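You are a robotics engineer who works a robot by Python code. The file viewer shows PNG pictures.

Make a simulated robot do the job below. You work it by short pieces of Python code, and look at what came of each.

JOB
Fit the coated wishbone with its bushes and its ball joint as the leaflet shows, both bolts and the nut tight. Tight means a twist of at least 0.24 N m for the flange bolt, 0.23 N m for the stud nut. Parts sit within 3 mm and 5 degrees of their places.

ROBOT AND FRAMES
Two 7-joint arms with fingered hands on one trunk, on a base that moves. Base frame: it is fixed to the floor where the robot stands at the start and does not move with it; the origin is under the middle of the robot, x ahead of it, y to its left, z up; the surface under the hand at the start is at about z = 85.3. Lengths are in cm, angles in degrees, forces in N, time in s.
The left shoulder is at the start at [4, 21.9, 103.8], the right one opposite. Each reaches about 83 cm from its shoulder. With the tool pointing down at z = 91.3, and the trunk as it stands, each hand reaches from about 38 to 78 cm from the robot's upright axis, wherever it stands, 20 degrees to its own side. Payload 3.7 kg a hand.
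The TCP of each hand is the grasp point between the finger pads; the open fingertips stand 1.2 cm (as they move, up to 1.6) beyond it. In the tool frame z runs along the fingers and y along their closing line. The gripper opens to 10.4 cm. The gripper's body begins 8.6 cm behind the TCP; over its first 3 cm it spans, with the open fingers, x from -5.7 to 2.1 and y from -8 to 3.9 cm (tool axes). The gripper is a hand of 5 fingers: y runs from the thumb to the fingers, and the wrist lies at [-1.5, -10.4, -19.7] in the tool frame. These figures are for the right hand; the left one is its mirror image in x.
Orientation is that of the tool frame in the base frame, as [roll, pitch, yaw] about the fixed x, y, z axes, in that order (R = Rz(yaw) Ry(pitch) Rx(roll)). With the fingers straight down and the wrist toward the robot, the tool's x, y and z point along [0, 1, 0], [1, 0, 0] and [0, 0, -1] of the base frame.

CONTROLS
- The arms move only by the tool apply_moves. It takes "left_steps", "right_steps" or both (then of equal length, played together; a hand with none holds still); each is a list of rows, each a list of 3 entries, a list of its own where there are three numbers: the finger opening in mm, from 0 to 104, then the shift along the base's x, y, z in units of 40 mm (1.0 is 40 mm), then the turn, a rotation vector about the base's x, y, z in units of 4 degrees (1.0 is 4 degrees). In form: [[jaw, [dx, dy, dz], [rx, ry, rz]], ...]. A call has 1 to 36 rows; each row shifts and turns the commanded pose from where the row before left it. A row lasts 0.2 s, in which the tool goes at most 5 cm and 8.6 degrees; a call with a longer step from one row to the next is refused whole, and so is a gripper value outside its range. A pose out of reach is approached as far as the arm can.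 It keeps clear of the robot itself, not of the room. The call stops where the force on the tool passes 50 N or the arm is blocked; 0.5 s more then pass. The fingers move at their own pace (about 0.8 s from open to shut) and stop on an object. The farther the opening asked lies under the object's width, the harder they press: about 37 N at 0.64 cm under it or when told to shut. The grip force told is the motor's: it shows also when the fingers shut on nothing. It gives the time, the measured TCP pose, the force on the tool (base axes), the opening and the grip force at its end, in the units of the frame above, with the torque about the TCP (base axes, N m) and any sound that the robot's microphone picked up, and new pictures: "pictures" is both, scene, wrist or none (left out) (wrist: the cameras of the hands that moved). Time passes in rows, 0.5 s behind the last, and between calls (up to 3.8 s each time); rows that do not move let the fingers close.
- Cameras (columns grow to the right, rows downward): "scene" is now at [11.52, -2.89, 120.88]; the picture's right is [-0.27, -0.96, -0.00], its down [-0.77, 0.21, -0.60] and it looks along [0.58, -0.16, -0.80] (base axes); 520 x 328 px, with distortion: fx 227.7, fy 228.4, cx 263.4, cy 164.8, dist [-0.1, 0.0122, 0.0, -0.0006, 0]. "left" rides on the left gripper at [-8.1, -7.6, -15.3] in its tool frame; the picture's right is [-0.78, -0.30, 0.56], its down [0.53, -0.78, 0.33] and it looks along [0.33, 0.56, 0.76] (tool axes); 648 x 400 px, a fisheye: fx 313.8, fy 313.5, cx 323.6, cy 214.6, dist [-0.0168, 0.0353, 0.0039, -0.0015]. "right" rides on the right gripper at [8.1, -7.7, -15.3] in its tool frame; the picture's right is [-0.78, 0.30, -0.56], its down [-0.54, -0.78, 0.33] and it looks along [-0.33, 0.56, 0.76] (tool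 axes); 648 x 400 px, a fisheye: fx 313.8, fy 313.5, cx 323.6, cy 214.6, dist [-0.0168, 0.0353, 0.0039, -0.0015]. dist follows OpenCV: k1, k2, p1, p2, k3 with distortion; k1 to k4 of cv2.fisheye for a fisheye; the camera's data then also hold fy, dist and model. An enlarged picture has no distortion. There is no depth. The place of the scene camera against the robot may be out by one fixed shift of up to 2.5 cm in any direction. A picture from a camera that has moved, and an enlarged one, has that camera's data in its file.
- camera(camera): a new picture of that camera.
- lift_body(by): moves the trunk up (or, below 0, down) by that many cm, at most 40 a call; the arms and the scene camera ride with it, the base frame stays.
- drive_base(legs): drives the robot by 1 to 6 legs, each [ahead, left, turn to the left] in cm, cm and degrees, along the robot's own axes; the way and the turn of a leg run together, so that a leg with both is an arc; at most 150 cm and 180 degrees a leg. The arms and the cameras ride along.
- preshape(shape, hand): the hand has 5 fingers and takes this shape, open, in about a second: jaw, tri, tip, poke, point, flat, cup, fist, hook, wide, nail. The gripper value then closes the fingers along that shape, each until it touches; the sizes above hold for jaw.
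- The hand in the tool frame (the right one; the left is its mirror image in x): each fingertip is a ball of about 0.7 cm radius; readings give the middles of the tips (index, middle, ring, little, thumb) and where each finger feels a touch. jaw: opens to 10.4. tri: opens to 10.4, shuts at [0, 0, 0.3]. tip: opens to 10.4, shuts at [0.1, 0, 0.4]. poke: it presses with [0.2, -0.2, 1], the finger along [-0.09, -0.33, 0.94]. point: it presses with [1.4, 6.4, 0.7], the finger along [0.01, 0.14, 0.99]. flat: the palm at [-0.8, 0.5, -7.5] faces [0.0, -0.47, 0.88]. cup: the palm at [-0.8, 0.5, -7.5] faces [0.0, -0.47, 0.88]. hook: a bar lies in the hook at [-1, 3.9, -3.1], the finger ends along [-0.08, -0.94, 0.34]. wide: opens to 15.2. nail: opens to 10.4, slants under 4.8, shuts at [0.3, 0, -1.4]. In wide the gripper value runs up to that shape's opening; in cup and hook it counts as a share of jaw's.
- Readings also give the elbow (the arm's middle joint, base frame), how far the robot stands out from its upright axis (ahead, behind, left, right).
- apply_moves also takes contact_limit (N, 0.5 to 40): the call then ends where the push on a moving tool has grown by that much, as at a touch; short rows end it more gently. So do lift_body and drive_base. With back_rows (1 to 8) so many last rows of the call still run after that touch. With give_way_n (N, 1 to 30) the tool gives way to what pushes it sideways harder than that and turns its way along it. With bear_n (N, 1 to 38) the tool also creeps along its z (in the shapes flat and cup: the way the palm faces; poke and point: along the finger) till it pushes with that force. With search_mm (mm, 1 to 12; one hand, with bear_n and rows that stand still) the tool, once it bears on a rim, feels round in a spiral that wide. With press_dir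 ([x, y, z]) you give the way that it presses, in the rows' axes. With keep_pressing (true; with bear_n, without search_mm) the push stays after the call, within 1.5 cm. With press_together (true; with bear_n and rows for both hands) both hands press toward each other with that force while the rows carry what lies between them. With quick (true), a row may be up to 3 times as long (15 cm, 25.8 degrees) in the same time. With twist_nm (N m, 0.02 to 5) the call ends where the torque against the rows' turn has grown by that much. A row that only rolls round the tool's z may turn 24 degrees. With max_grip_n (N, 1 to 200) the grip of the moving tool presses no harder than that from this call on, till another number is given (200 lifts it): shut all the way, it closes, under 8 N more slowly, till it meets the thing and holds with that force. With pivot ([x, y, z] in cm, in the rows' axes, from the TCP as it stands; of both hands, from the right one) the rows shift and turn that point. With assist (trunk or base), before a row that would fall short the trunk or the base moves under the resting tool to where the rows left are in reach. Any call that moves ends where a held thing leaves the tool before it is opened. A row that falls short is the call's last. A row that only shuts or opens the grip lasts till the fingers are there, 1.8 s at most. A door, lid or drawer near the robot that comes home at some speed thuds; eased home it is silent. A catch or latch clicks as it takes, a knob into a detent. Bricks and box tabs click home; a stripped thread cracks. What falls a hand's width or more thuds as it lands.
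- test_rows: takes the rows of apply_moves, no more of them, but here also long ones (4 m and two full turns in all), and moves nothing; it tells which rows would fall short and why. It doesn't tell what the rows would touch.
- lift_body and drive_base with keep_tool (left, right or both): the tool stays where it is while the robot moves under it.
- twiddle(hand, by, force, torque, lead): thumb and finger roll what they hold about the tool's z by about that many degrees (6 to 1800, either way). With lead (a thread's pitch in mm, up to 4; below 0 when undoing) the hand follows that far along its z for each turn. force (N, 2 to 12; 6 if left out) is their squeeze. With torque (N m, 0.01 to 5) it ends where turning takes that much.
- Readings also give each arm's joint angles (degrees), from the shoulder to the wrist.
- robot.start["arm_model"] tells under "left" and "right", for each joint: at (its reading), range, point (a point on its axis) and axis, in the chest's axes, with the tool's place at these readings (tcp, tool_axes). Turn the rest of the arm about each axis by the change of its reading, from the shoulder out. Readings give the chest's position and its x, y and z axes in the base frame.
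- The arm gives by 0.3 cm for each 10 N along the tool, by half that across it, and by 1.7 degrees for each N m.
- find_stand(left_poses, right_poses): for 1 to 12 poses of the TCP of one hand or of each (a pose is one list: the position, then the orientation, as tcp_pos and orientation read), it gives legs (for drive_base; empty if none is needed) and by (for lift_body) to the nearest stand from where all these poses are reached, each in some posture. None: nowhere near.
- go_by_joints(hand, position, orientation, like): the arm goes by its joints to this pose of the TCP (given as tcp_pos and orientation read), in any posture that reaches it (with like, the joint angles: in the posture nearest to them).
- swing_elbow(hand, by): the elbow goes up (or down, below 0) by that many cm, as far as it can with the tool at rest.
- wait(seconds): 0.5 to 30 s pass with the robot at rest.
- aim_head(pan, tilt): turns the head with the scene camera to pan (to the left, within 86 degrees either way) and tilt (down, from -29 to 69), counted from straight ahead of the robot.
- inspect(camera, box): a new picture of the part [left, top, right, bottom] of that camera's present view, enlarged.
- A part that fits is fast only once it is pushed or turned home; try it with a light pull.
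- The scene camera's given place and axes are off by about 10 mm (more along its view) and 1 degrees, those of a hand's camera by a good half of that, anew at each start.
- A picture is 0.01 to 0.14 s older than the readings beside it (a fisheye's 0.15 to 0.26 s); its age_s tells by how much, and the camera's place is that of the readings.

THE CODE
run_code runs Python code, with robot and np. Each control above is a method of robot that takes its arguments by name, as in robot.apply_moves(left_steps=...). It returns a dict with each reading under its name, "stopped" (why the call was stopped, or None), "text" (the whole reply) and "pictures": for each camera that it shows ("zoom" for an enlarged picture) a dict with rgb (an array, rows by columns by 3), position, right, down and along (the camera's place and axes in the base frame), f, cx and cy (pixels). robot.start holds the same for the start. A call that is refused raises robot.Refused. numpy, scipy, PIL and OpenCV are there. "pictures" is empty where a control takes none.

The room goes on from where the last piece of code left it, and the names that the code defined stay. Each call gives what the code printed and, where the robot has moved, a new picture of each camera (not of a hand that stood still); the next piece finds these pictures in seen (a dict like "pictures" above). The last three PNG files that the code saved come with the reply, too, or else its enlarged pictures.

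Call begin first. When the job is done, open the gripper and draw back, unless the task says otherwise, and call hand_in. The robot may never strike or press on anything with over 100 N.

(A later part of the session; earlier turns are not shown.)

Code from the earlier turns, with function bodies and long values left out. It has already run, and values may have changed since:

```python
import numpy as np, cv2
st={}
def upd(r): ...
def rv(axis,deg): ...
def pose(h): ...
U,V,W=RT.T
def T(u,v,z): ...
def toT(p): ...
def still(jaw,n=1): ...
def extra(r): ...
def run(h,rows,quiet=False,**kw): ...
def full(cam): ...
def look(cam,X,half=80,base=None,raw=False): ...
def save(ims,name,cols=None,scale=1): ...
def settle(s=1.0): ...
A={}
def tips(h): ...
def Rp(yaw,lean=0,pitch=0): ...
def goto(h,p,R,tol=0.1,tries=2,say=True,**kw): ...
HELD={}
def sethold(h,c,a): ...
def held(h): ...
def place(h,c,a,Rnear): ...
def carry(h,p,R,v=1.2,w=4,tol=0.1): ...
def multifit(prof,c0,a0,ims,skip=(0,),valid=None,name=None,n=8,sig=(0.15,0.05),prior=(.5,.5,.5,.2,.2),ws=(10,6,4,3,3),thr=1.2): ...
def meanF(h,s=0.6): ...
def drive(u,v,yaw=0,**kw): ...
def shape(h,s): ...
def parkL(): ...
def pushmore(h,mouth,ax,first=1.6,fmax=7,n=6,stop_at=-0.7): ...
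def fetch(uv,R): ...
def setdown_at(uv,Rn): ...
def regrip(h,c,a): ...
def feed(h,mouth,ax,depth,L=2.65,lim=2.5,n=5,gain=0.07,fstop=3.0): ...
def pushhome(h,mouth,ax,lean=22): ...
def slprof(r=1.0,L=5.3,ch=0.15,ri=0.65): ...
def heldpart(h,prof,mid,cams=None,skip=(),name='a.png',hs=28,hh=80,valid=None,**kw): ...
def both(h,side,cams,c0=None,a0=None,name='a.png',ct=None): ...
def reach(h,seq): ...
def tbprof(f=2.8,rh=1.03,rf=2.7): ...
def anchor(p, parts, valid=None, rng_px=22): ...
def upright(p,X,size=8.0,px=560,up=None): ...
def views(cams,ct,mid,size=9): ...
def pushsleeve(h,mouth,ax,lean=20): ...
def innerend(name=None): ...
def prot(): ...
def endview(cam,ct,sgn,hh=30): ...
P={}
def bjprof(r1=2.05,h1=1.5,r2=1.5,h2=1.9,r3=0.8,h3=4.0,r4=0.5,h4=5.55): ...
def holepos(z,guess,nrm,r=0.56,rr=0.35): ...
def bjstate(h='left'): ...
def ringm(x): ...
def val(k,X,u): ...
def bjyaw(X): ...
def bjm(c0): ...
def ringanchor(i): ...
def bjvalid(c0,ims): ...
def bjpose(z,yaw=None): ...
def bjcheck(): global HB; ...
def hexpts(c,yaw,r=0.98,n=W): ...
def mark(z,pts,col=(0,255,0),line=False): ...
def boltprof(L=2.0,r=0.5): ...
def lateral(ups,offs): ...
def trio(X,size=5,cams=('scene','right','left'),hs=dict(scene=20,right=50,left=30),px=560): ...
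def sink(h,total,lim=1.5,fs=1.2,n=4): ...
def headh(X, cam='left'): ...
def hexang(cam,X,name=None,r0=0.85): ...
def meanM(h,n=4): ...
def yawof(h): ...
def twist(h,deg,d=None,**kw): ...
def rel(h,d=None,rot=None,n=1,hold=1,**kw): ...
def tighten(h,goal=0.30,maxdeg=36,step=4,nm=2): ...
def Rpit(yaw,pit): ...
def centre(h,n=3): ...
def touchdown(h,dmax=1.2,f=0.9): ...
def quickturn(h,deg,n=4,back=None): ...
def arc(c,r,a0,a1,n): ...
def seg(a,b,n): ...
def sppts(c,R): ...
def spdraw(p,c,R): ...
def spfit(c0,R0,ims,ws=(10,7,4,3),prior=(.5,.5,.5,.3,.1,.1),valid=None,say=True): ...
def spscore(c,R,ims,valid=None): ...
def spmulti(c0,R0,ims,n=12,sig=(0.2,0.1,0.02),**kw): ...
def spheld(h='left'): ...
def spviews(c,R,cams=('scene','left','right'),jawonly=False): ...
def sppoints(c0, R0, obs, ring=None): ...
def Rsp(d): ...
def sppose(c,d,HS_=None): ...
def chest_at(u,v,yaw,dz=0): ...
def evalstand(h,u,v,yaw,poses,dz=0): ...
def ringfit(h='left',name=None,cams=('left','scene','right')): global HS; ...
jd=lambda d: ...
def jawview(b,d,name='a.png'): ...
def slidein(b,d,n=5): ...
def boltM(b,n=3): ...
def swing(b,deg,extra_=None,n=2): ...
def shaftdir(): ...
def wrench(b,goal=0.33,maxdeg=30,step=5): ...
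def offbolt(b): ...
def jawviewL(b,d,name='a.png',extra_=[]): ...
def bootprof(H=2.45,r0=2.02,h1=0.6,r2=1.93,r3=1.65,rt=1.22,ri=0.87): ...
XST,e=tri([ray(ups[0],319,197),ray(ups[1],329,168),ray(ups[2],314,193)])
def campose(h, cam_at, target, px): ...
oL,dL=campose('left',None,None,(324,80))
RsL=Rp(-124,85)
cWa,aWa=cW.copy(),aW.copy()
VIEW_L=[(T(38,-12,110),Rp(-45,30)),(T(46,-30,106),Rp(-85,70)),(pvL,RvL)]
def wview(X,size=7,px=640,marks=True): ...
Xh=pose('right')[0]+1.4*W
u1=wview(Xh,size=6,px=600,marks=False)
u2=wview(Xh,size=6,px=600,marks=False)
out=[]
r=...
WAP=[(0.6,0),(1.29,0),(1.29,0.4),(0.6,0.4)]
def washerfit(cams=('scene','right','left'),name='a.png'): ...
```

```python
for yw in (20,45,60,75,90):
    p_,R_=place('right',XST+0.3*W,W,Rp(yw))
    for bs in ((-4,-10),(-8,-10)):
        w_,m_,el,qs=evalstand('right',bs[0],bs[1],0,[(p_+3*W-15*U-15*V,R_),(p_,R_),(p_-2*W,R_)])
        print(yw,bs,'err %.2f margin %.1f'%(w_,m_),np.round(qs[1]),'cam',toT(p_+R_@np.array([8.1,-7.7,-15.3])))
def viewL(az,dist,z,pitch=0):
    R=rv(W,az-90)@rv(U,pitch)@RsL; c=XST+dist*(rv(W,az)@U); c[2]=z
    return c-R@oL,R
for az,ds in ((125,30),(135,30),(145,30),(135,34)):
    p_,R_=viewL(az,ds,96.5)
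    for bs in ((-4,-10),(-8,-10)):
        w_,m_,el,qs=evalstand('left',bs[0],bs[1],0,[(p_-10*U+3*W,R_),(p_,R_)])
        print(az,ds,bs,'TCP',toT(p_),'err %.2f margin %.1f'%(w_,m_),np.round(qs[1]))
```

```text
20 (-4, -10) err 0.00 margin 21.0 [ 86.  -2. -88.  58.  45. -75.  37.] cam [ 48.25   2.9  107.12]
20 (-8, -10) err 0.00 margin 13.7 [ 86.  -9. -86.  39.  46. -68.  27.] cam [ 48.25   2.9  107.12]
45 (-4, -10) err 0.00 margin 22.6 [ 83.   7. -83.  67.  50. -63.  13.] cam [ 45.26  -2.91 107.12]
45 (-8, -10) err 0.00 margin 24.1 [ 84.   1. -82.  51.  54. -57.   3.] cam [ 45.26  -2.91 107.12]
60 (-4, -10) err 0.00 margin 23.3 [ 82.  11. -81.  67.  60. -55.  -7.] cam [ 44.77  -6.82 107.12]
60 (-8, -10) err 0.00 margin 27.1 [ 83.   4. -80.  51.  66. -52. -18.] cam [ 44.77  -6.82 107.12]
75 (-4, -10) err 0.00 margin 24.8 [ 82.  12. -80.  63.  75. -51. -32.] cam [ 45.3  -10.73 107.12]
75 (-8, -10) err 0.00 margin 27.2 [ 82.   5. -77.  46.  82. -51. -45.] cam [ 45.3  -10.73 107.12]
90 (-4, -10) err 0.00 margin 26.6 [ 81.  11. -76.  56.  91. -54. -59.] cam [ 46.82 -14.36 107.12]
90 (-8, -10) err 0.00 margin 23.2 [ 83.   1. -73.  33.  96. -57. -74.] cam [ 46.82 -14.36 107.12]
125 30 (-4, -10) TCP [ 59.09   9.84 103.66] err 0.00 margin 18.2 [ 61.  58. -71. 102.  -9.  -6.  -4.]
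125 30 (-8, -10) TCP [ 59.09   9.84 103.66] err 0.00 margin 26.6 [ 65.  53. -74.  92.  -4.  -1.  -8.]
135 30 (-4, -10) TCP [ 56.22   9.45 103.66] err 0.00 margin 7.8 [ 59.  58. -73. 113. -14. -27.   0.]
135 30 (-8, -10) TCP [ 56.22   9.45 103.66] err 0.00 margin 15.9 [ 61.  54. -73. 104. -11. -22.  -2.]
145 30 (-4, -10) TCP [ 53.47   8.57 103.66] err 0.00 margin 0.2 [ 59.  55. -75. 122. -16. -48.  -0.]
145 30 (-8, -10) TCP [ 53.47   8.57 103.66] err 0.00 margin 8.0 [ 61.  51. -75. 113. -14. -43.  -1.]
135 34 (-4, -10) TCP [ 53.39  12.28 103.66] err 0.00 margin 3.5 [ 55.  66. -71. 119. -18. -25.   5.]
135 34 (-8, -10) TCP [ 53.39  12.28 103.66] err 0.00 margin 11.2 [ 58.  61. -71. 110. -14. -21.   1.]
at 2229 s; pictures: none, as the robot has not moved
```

```python
pVL,RVL=viewL(130,30,96.5)
seq=[VIEW_L[1],(T(44,-10,110),Rp(-80,70)),(T(46,12,108),RVL)]
ok=reach('left',seq); print(ok)
assert ok
for p_,R_ in seq: goto('left',p_,R_,tries=0)
c,a=held('right')
carry('right',pose('right')[0]+3*W,pose('right')[1],v=0.8)
p_,R_=place('right',c+4.5*W,W,Rp(20)); carry('right',p_,R_,v=0.8,w=3)
print(st['right_opening'],st.get('right_touch'))
drive(-6.5,-10)
upd(robot.aim_head(pan=0,tilt=34))
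print(reach('left',[(pVL-4*U+1*W,RVL),(pVL,RVL)]))
settle(0.6); c,a=washerfit(cams=('right',))
```

```text
every row is in reach
left fingertips at the last pose, as now bent (base frame): [[47.5, -3.0, 107.2], [47.6, -3.1, 108.9], [42.3, -0.1, 111.1], [41.8, 0.2, 112.2], [47.8, -0.6, 108.1]]
True
left at [ 45.73 -29.81 106.03] err 0.33 cm 0.3 deg [ 86.   8. -93. 100.  12. -59.   6.] F [0.01 0.32 1.2 ] 
left at [ 44.09 -10.2  109.95] err 0.22 cm 0.5 deg [ 91.  42. -91. 126.  18. -55.   3.] F [-0.57  0.14  0.7 ] 
left at [ 46.02  12.29 108.26] err 0.39 cm 0.4 deg [ 62.  80. -71. 118. -18.  -7.  13.] F [ 0.35 -0.1   0.9 ] 
right at [ 39.92 -53.36  88.63] err 0.07 cm 0.2 deg [ 65.  71. -78. 109.  44. -65.  69.] F [0.81 0.77 0.2 ] 
right at [ 40.22 -54.04  90.55] err 0.30 cm 0.2 deg [ 68.  74. -81. 112.  42. -56.  25.] F [-0.2   0.67  0.4 ] 
2.06 [[0.35, 1.24, -1.31], None, None, None, [0.32, -1.28, -1.44]]
base (array([-6.46, -9.91]), 0.1999999999999993) None
   > right_touch: [[0.34, 1.17, -1.36], -, -, -, [0.26, -1.35, -1.38]]
every row is in reach
left fingertips at the last pose, as now bent (base frame): [[58.1, -8.8, 102.8], [58.2, -8.8, 104.4], [52.8, -5.8, 106.7], [52.4, -5.5, 107.8], [58.4, -6.3, 103.7]]
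True
   scores [np.float32(9.11), np.float32(8.98), np.float32(8.94), np.float32(8.91), np.float32(7.28), np.float32(6.52), np.float32(6.0), np.float32(5.74), np.float32(4.66), np.float32(4.39)] best [-0.12 -0.09  0.01 -0.01  0.01]
washer [ 43.42 -47.72  91.19] [-0.   -0.01  1.  ] in tool [ 0.19 -0.06 -0.96] [-0.42 -0.02 -0.91]
at 2246 s; pictures: scene, right, left, a.png
```

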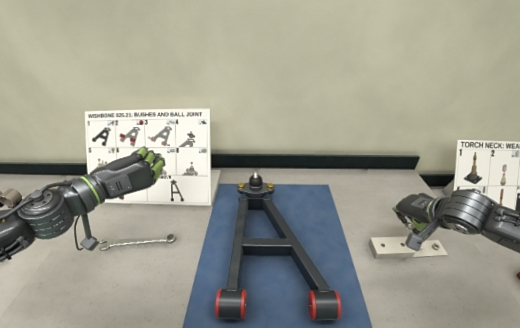

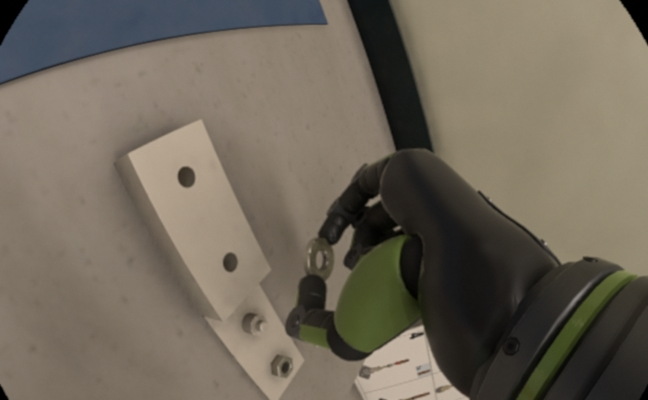

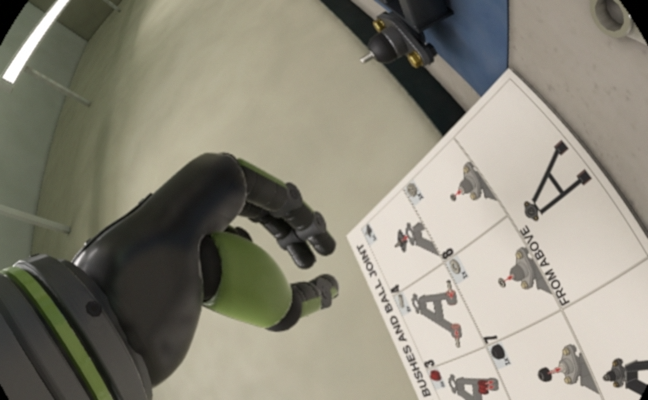

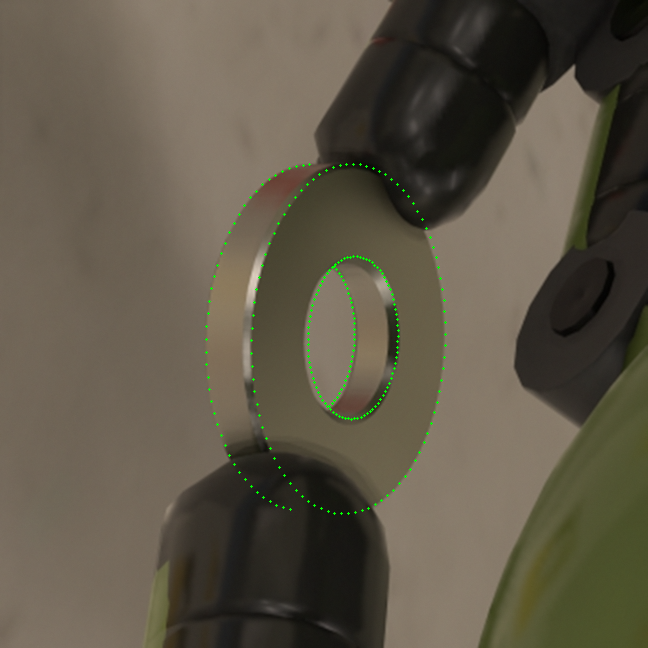

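```python
goto('left',pVL-2.5*U+0.5*W,RVL,v=1.5,tries=0)
p_,R_=place('right',T(56,-24,92),W,Rp(40)); p2,R2=place('right',T(58.5,-14,98.5),W,Rp(45)); p3,R3=place('right',XST+1.2*W,W,Rp(45))
ok=reach('right',[(p_,R_),(p2,R2),(p3,R3)]); assert ok
carry('right',p_,R_,v=1.2,w=3); carry('right',p2,R2,v=1.0,w=3); carry('right',p3,R3,v=0.8,w=3)
settle(0.8); print(st['right_opening'],st.get('right_touch'))
ups=trio(XST+0.4*W,6,px=640); save(ups,'a.png')
```

```text
left at [ 55.05   9.47 104.21] err 0.26 cm 0.2 deg [ 64.  60. -77. 110. -17. -17.   6.] F [-0.55 -0.59  0.4 ] 
every row is in reach
right fingertips at the last pose, as now bent (base frame): [[56.9, -22.8, 98.4], [54.7, -23.3, 102.6], [55.1, -24.4, 103.9], [55.4, -25.1, 104.9], [53.6, -24.4, 98.7]]
right at [ 56.4  -24.41  91.14] err 0.06 cm 0.2 deg [ 76.  33. -82.  86.  46. -59.  13.] F [-0.54  0.05  0.8 ] 
right at [ 59.   -14.27  97.65] err 0.13 cm 0.2 deg [ 82.  17. -79.  73.  52. -64.   7.] F [-0.13 -0.25  0.4 ] 
right at [60.2  -7.06 97.33] err 0.13 cm 0.3 deg [ 83.   4. -80.  59.  50. -62.   7.] F [ 0.41 -1.34  0.4 ] 
2.01 [[0.24, 1.2, -1.31], None, None, None, [0.27, -1.27, -1.3]]
at 2264 s; pictures: scene, right, left, a.png
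```

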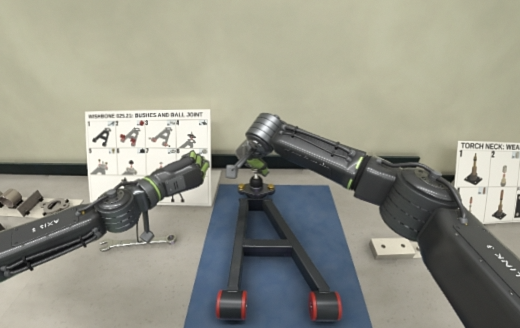

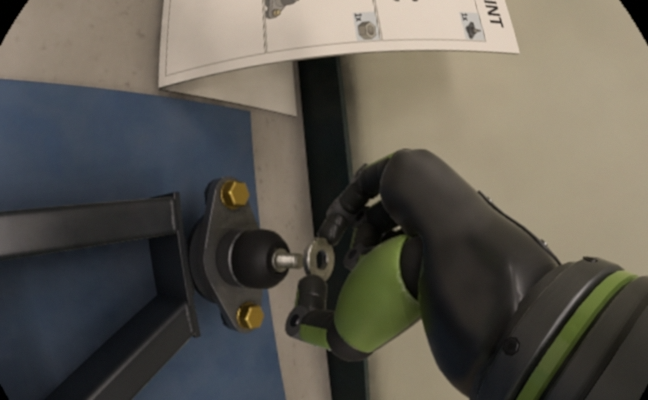

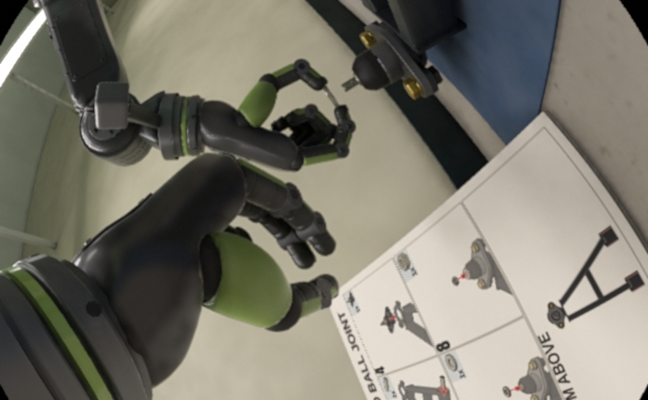

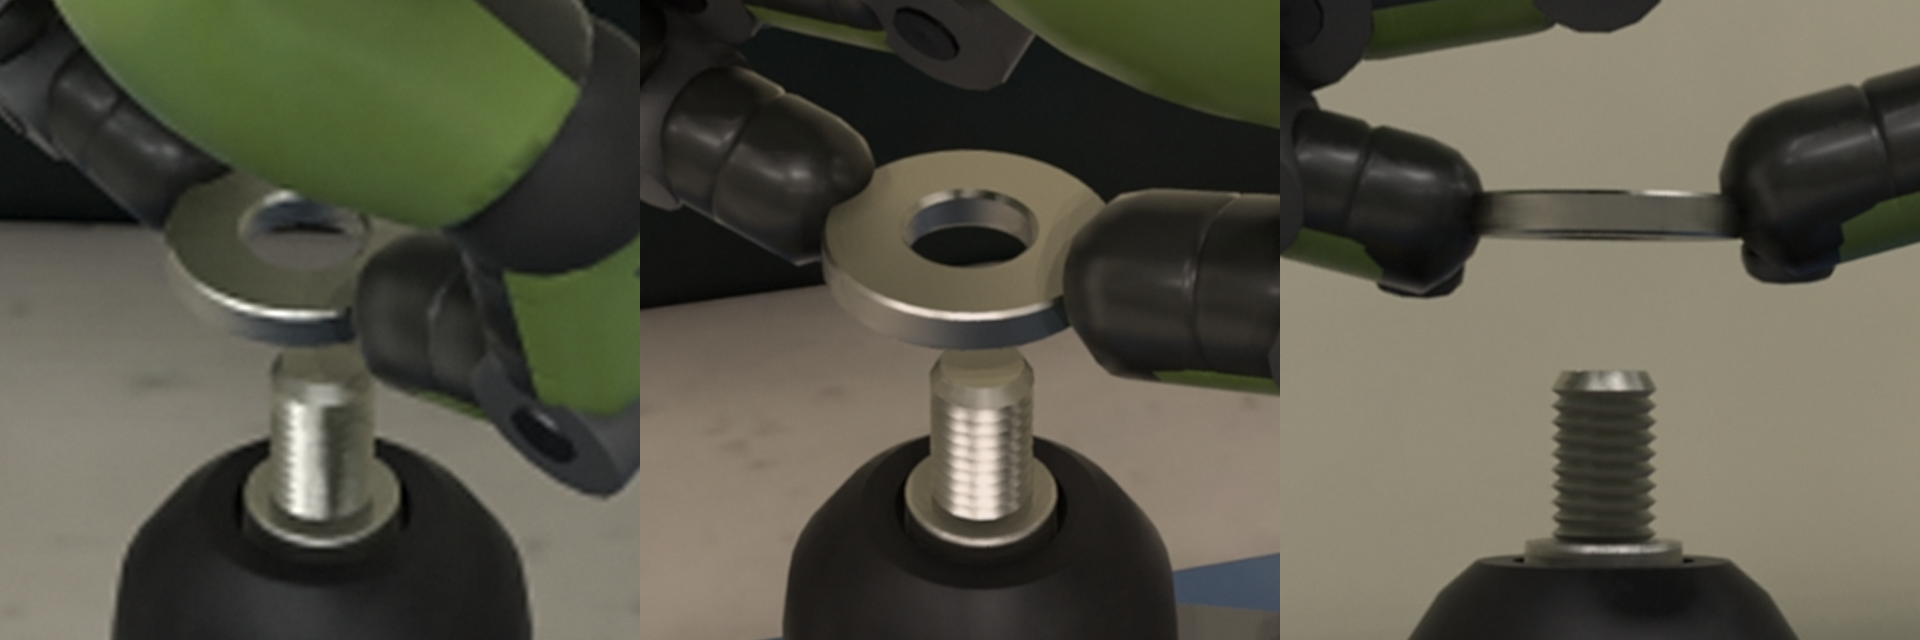

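```python
d=lateral(ups,[0.16,0.11,-0.05]); rel('right',d-0.95*W,n=6)
settle(0.7); print(st['right_opening'],st.get('right_touch'))
ups=trio(XST+0.1*W,5,px=640); save(ups,'a.png')
```

```text
offset [ 0.22 -0.16] resid [ 0.01 -0.01  0.  ]
2.01 [[0.33, 1.16, -1.34], None, None, None, [0.24, -1.29, -1.25]]
at 2266 s; pictures: scene, right, a.png
```

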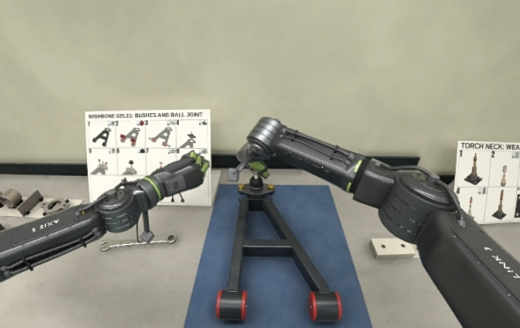

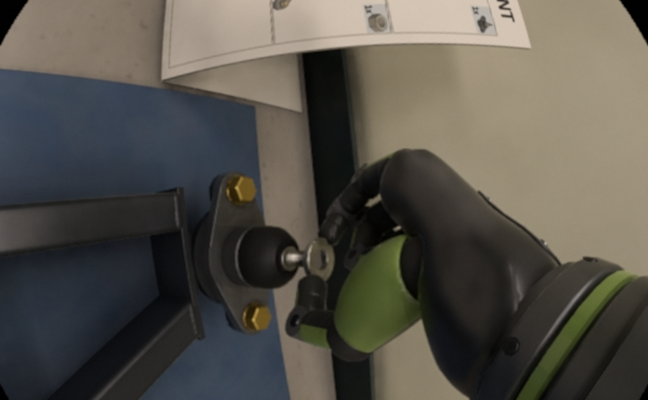

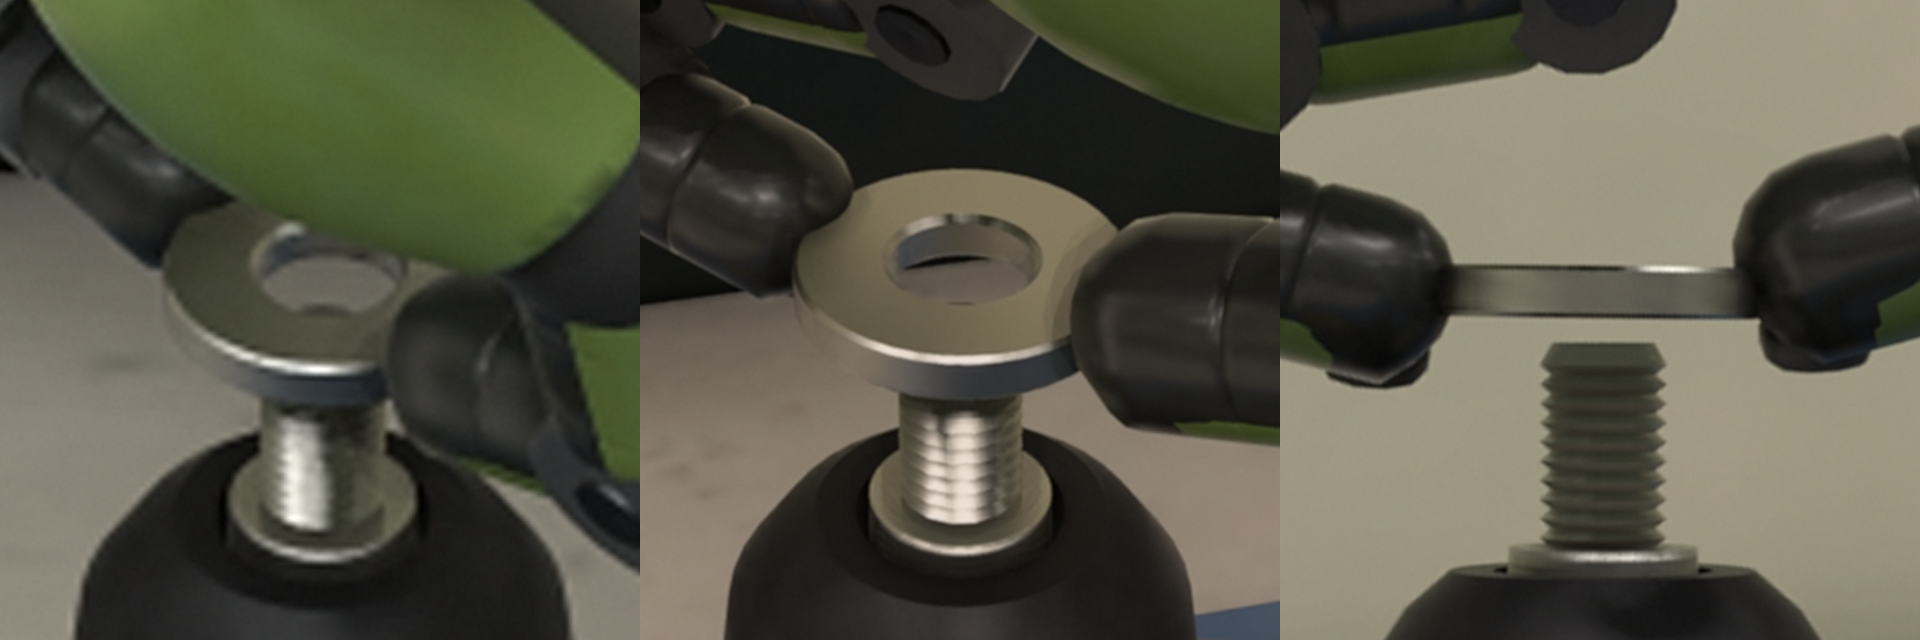

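```python
d=lateral(ups,[-0.045,-0.015,0.015]); rel('right',d,n=1)
sink('right',0.9,lim=1.2,fs=0.8,n=2)
print(st['right_opening'],st.get('right_touch'))
ups=trio(XST-0.3*W,5,px=640); save(ups,'a.png')
```

```text
offset [-0.06  0.04] resid [ 0.   -0.01  0.  ]
   down 0.96 TCP [60.34 -7.17 95.42] F [0.44 0.1  0.  ] open 2.01  []
2.01 [[0.28, 1.18, -1.29], None, None, None, [0.26, -1.27, -1.34]]
at 2269 s; pictures: scene, right, a.png
```

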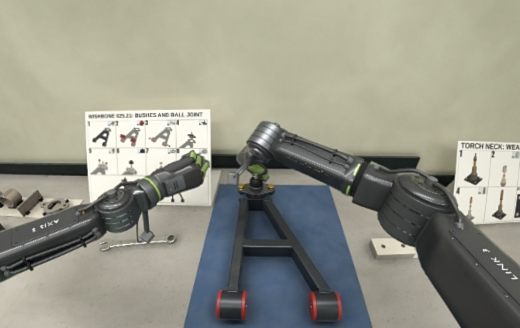

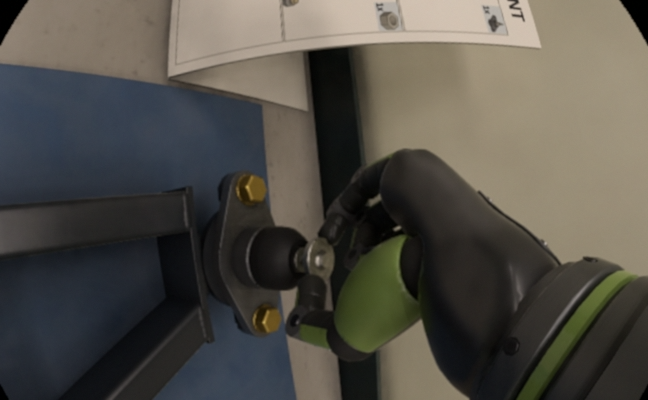

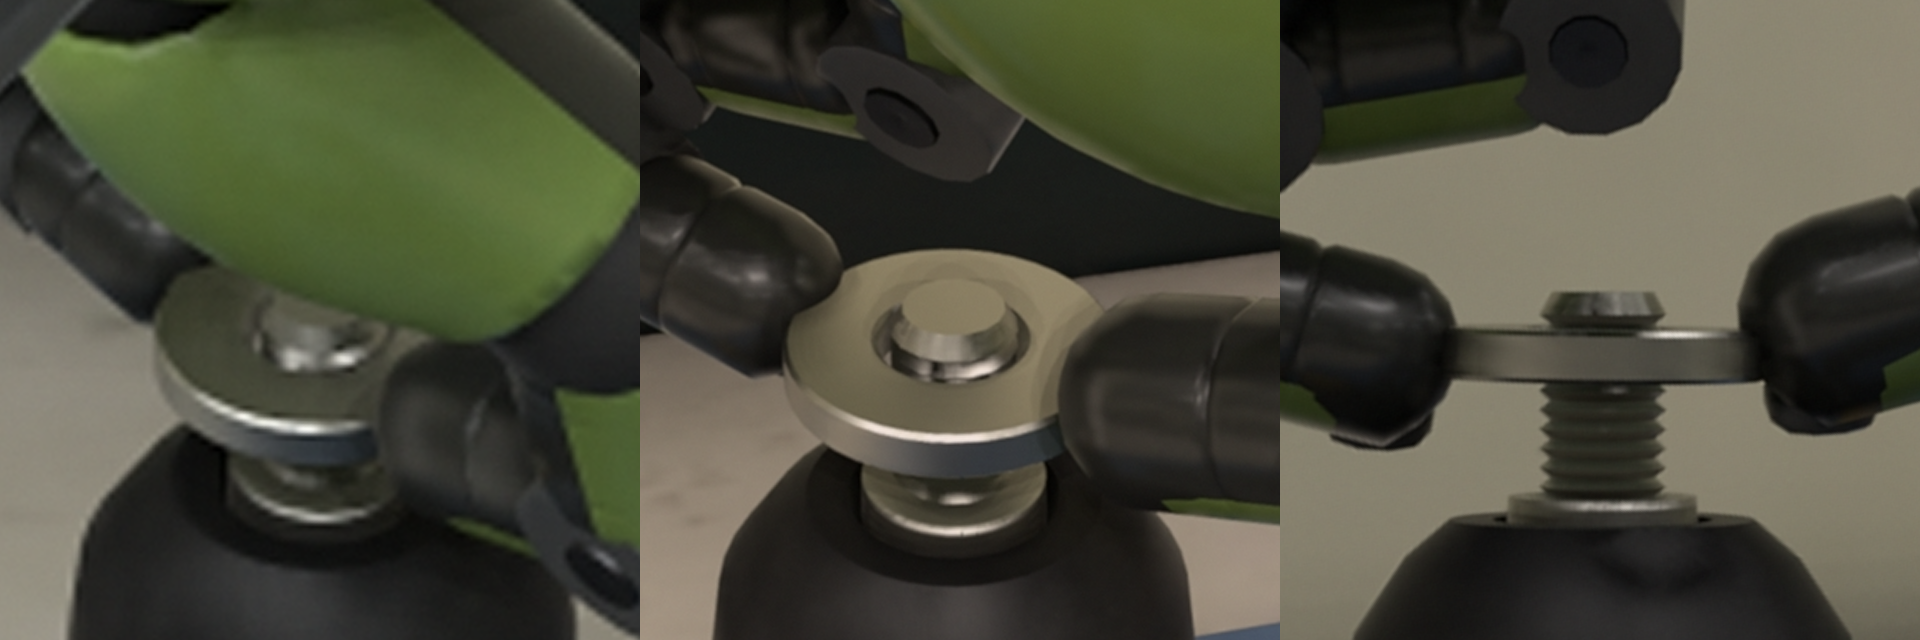

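```python
sink('right',0.88,lim=1.2,fs=0.8,n=2)
print(st['right_opening'],st.get('right_touch'))
u1=trio(XST-0.6*W,5,px=600)
r=run('right',still(27,3),quiet=True); extra(r); F,r=meanF('right'); print(toT(F),r.get('right_touch'),st['right_opening'])
u2=trio(XST-0.6*W,5,px=600); save(u1+u2,'a.png',cols=3)
```

```text
down 0.77 TCP [60.42 -7.27 94.65] F [1.51 0.83 0.97] open 2.03 stop []
2.03 [[0.53, 1.3, -1.07], None, None, None, [0.29, -1.36, -1.3]]
   > left_mean force: [-0.07, 0.01, 0.06]
   > right_mean force: [0.3, -0.26, 0.31]
   > right joints allow a turn about the tool's z of: [70.0, -40.0]
[ 0.29  0.16 -0.08] None 2.7
at 2274 s; pictures: scene, right, a.png
```

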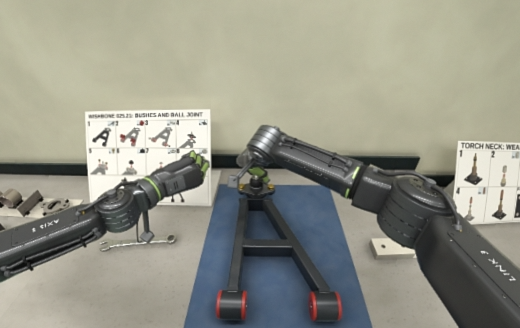

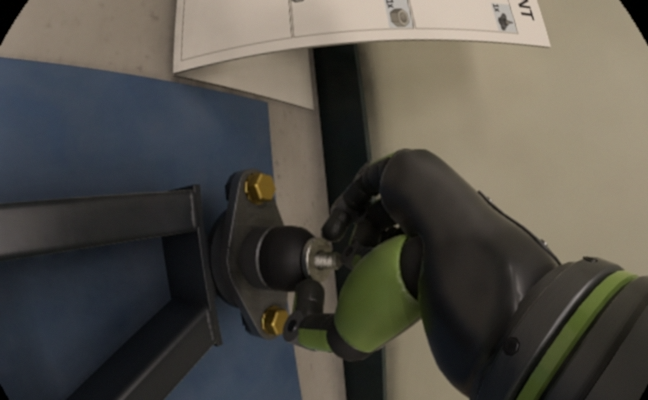

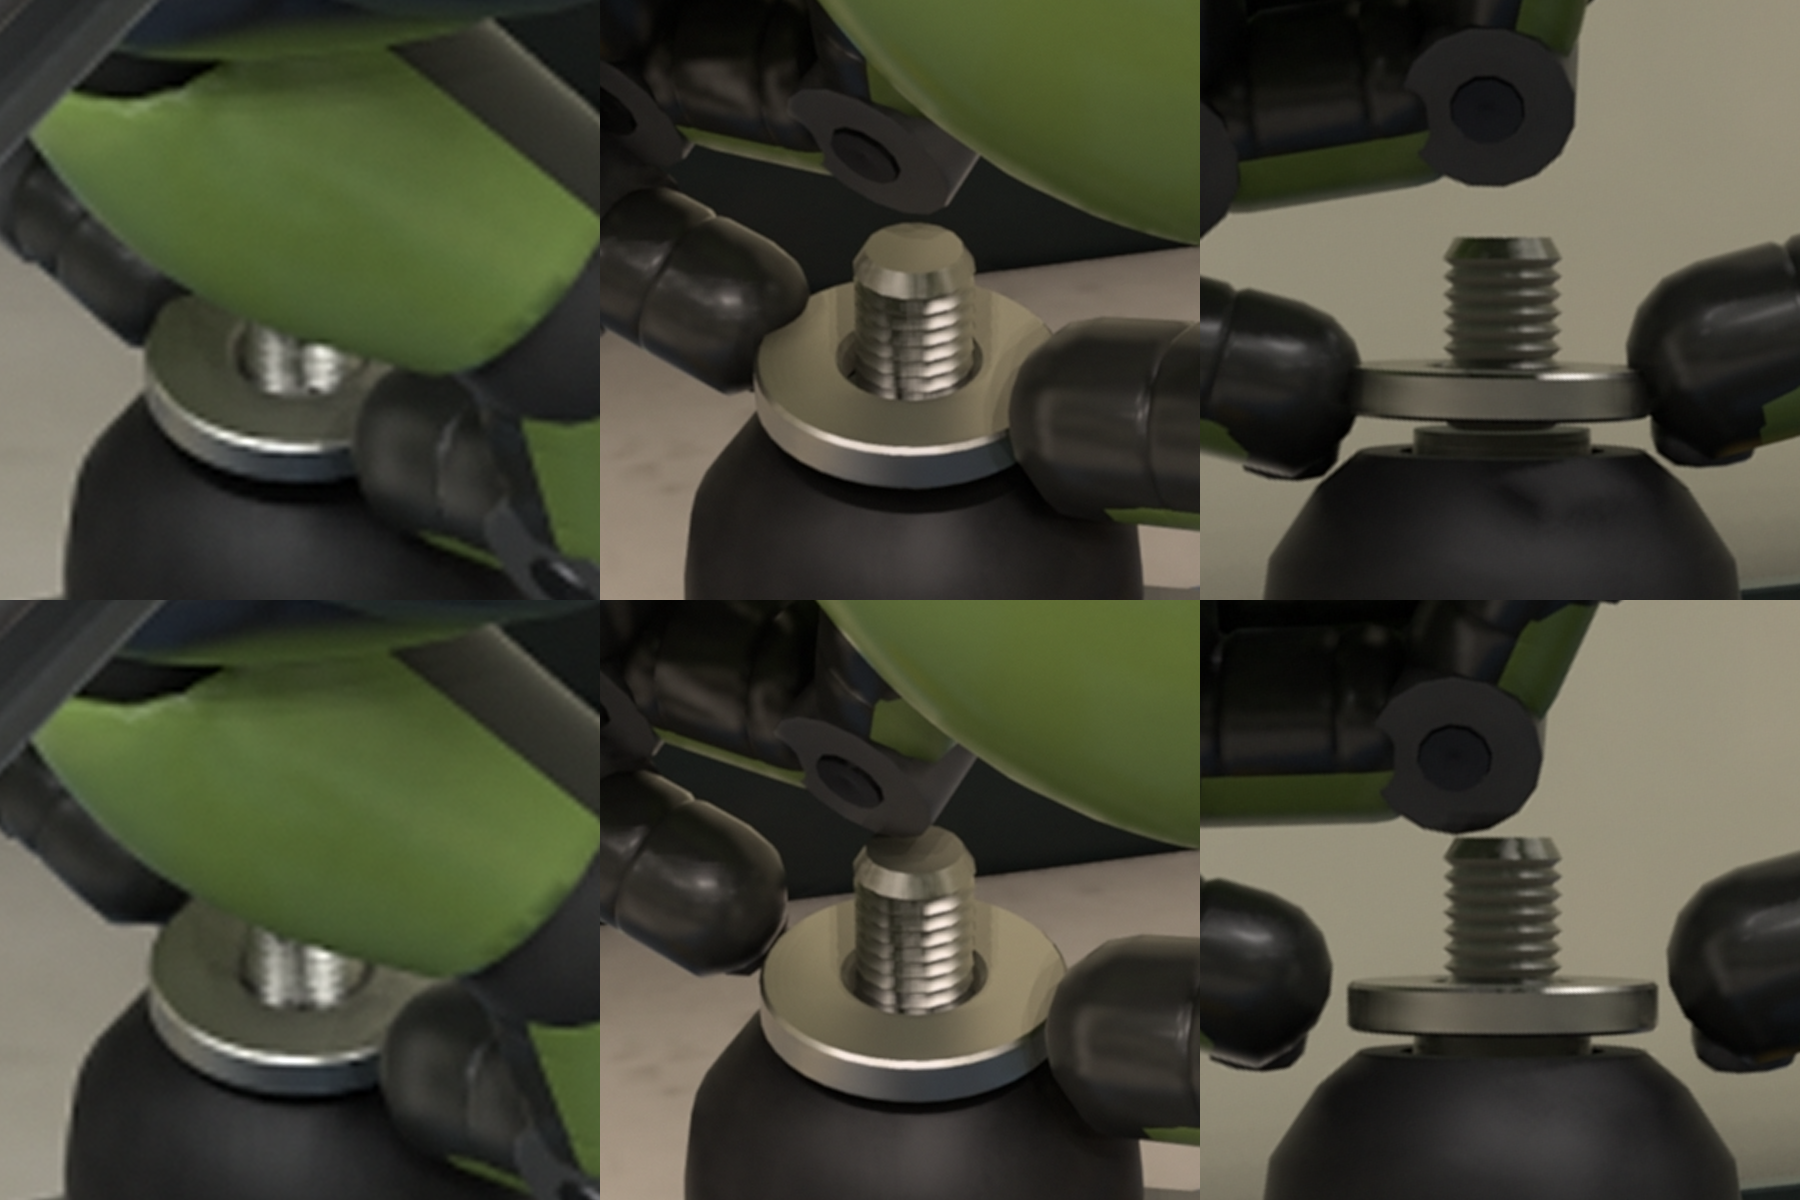

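```python
r=run('right',[[30.0,[0,0,0.04],[0,0,0]],[33.0,[0,0,0.05],[0,0,0]],[33.0,[0,0,0.05],[0,0,0]]],quiet=True); print(r['stopped'])
rel('right',4*W,n=8); settle(0.7)
u1=trio(XST-0.8*W,5,px=600); A['washer_done']=u1
Xn=P['nut'].copy()
seq=[(T(54,-26,102),Rp(35)),(T(41,-56,94),Rp(29))]
ok=reach('right',seq+[(Xn,Rp(29))]); print(ok); assert ok
goto('right',*seq[0],tries=0); shape('right','tip'); run('right',still(28,4),quiet=True); goto('right',*seq[1])
upd(robot.aim_head(pan=-35,tilt=38)); settle(0.6)
u2=trio(Xn,5,cams=('scene','right'),px=600)
a_,cn_,i_=hexang('right',T(*toT(Xn)[:2],86.08),r0=0.82); print(a_,toT(cn_))
save(u1+u2+[i_],'a.png',cols=3)
```

```text
None
every row is in reach
right fingertips at the last pose, as now bent (base frame): [[24.6, -65.2, 87.7], [22.1, -66.8, 91.1], [22.1, -68.4, 91.9], [22.2, -69.5, 92.5], [19.9, -66.1, 87.8]]
True
right at [ 53.91 -26.13 102.04] err 0.17 cm 0.2 deg [ 79.  38. -64.  83.  75. -70.   6.] F [0.13 0.25 0.  ] 
right at [ 41.02 -56.13  94.09] err 0.16 cm 0.2 deg [ 54.  82. -57.  89. 102. -54. -29.] F [ 0.28 -0.23  0.  ] 
-30.0 [ 40.57 -56.42  86.08]
at 2290 s; pictures: scene, right, a.png
```

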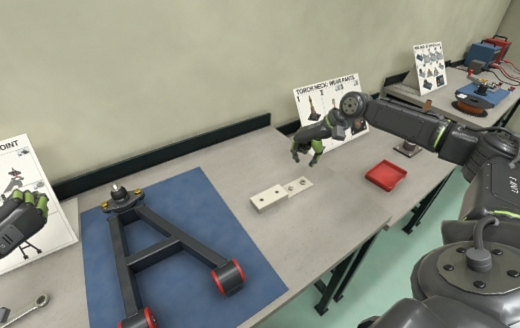

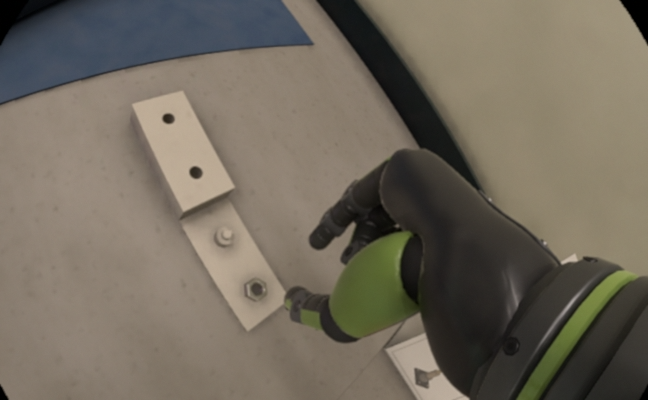

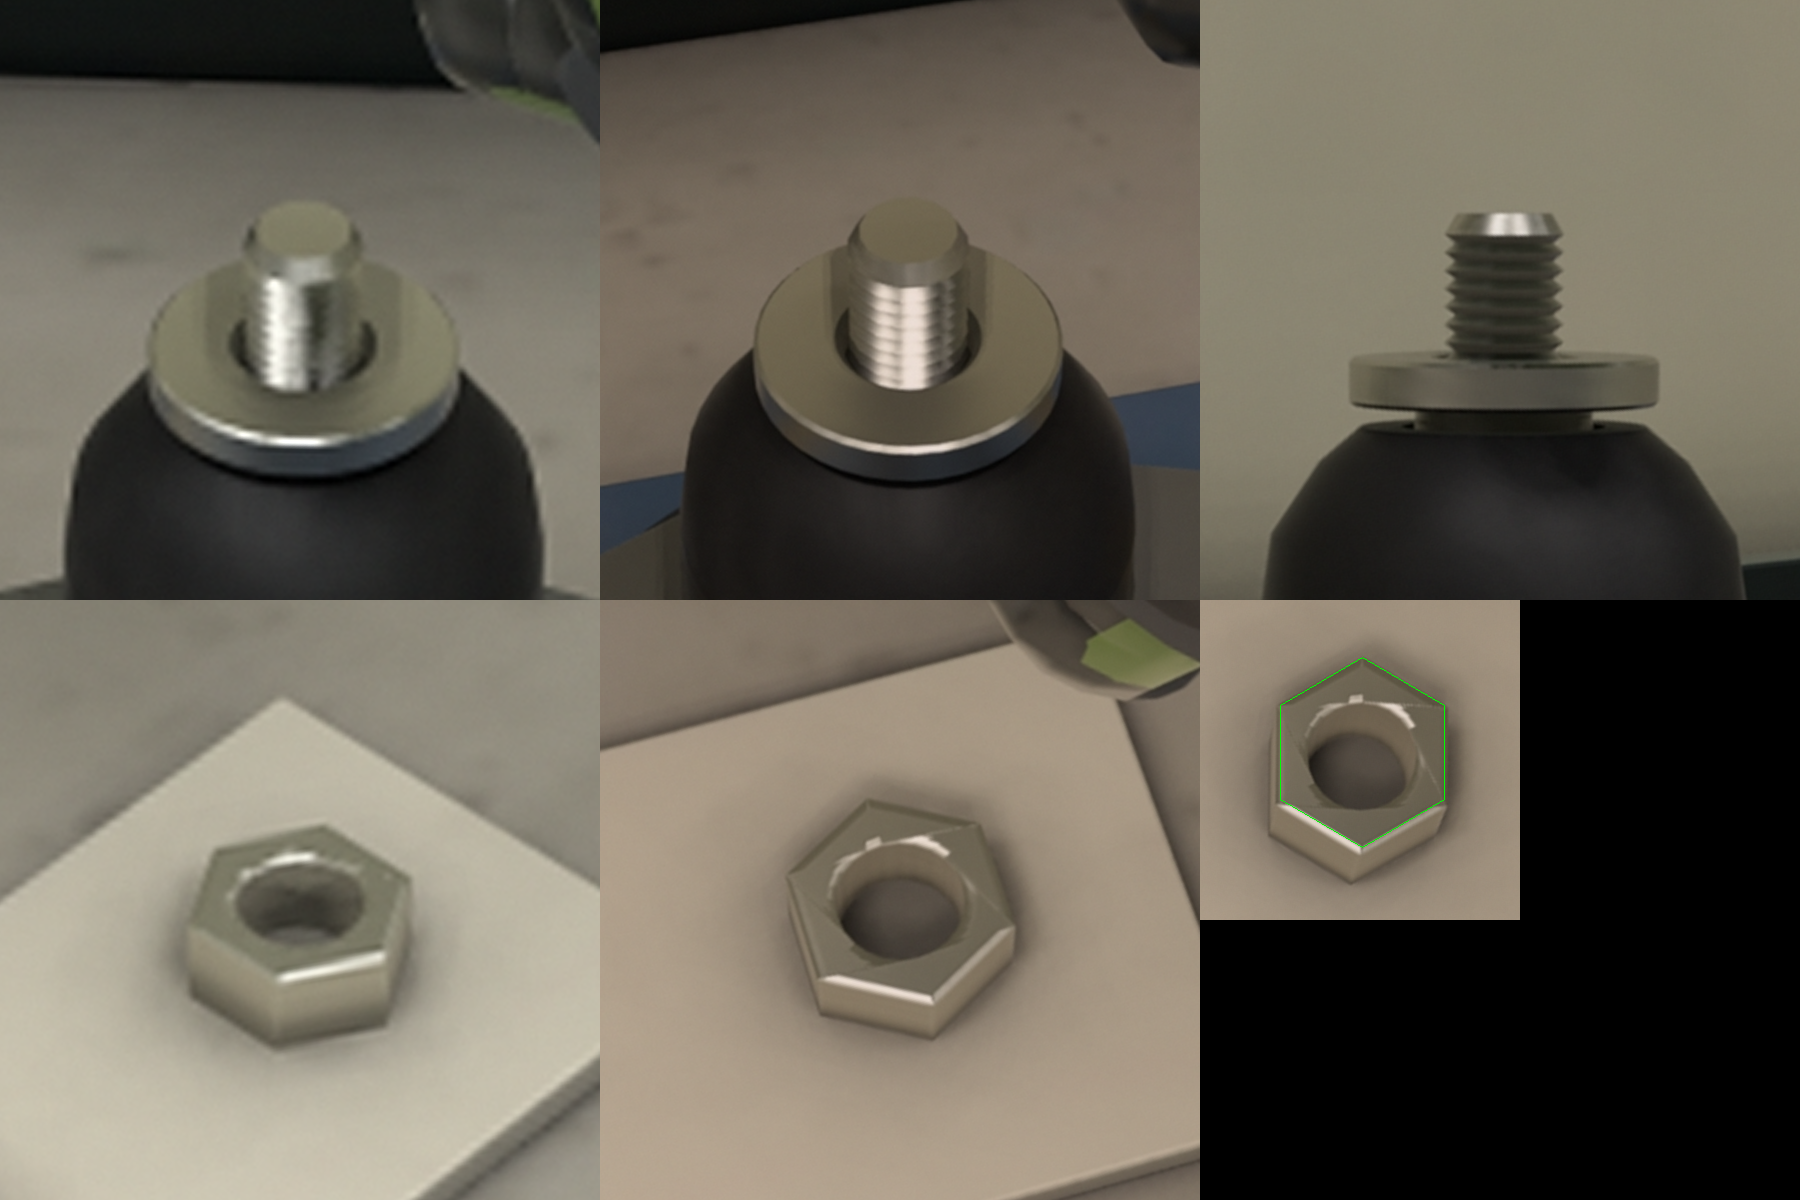

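```python
Xn=T(40.54,-56.42,85.23); Rn=Rp(30); tp=np.array(st['right_fingertips']); print(tp[0],tp[4])
pg=Xn+1.2*W-Rn@np.array([0.08,-0.05,0])
goto('right',pg+2.5*W,Rn,v=1.5); goto('right',pg+0.4*W,Rn,v=0.6,tol=0.07)
touchdown('right',0.7)
settle(0.6)
ups=trio(Xn+0.85*W,6,cams=('scene','right'),px=800)
for u_ in ups: mark(u_,[Xn+0.85*W]); mark(u_,tips('right')[[0,4]],(255,0,0))
save(ups,'a.png'); print([toT(t) for t in tips('right')[[0,4]]])
```

```text
[-0.02  2.12  0.36] [ 0.03 -2.19  0.3 ]
right at [ 40.51 -56.38  88.95] err 0.14 cm 0.4 deg [ 49.  81. -59.  86. 105. -48. -35.] F [0.24 0.6  0.2 ] 
right at [ 40.65 -56.38  86.78] err 0.10 cm 0.6 deg [ 46.  80. -59.  85. 106. -45. -37.] F [ 0.27  0.5  -0.1 ] 
touch: TCP [ 40.51 -56.53  86.68] [-0.16  0.05  0.98] [[0.22, 2.28, 1.23], None, None, None, None]
[array([ 42.34, -55.51,  86.32]), array([ 38.57, -57.6 ,  86.38])]
at 2298 s; pictures: scene, right, a.png
```

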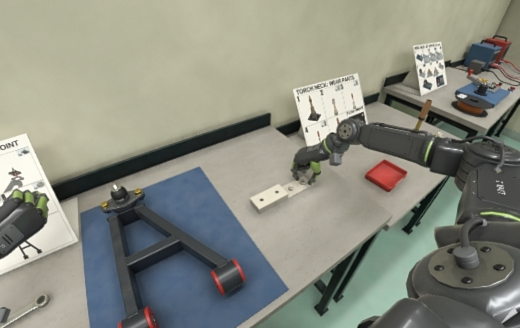

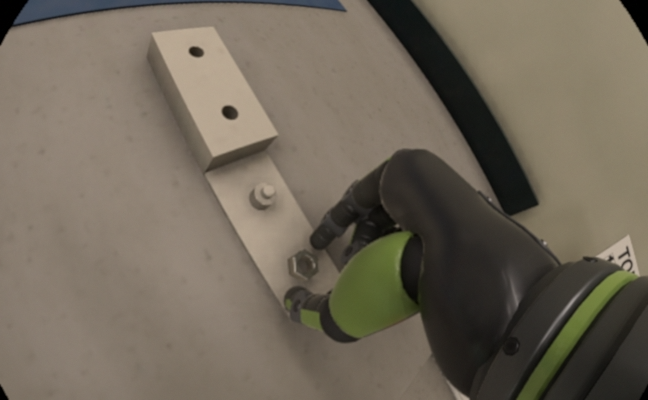

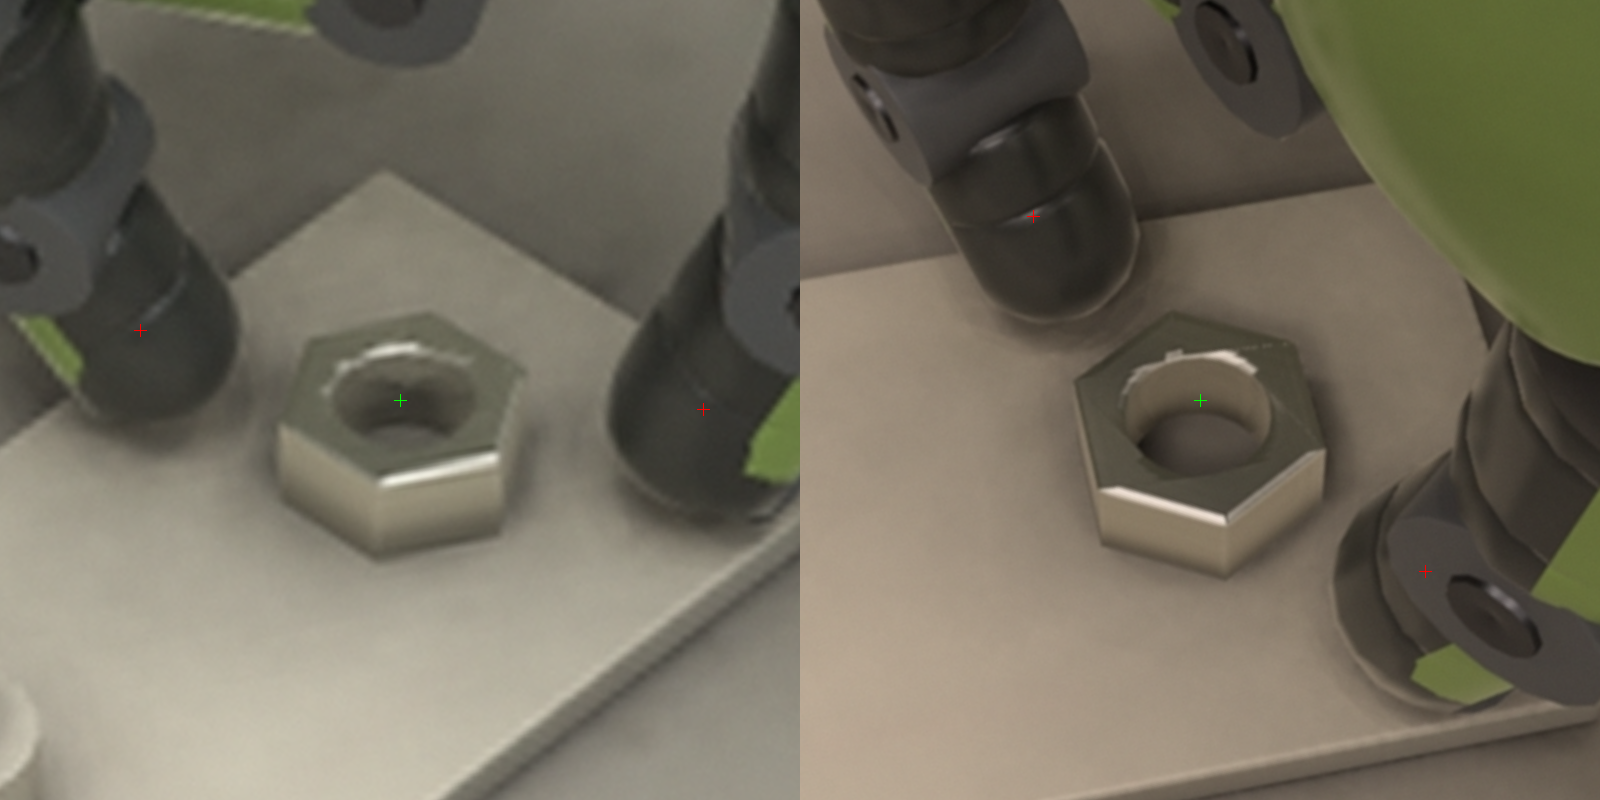

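```python
d=lateral(ups,[-0.17,-0.28]); print(toT(d), Rn.T@d)
d=d*min(1,0.3/np.linalg.norm(d))
rel('right',0.15*W); rel('right',d,n=2); run('right',still(22,3),quiet=True)
touchdown('right',0.4,f=2.0)
r=run('right',still(0,3),quiet=True,max_grip_n=5); extra(r)
F,r=meanF('right'); print(toT(F),st['right_opening'],st['right_grip_force'],r.get('right_touch'),st['right_fingertips'][0],st['right_fingertips'][4])
u1=trio(Xn+0.85*W,5,cams=('scene','right'),px=640)
rel('right',0.6*W,n=4); r=settle(2.0); print(st['right_opening'],st['right_grip_force'],r.get('right_touch'),st['right_fingertips'][0],st['right_fingertips'][4])
u2=trio(Xn+1.35*W,5,cams=('scene','right'),px=640); save(u1+u2,'a.png',cols=2)
```

```text
offset [-0.03  0.3 ] resid [0. 0.]
[-0.03  0.3   0.  ] [0.27 0.12 0.  ]
touch: TCP [ 40.49 -56.07  86.72] [-0.12  0.41  2.57] [[0.39, 1.78, 1.21], None, None, None, [0.4, -2.1, 1.18]]
   > left_mean force: [-0.09, 0.01, -0.1]
   > right_mean force: [-0.07, -0.04, 2.73]
   > right_touch: [[0.19, 1.13, 0.67], -, -, -, [0.0, -0.81, 0.45]]
   > right joints allow a turn about the tool's z of: [200.0, -130.0]
[ 0.42 -0.76  2.65] 1.69 4.4 [[0.18, 1.1, 0.62], None, None, None, [0.06, -0.85, 0.34]] [0.14, 1.36, 0.39] [-0.06, -1.45, 0.22]
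1.71 4.8 [[0.06, 0.82, 0.41], None, None, None, [0.08, -0.95, 0.52]] [0.11, 1.28, 0.3] [-0.02, -1.45, 0.31]
at 2310 s; pictures: scene, right, a.png
```

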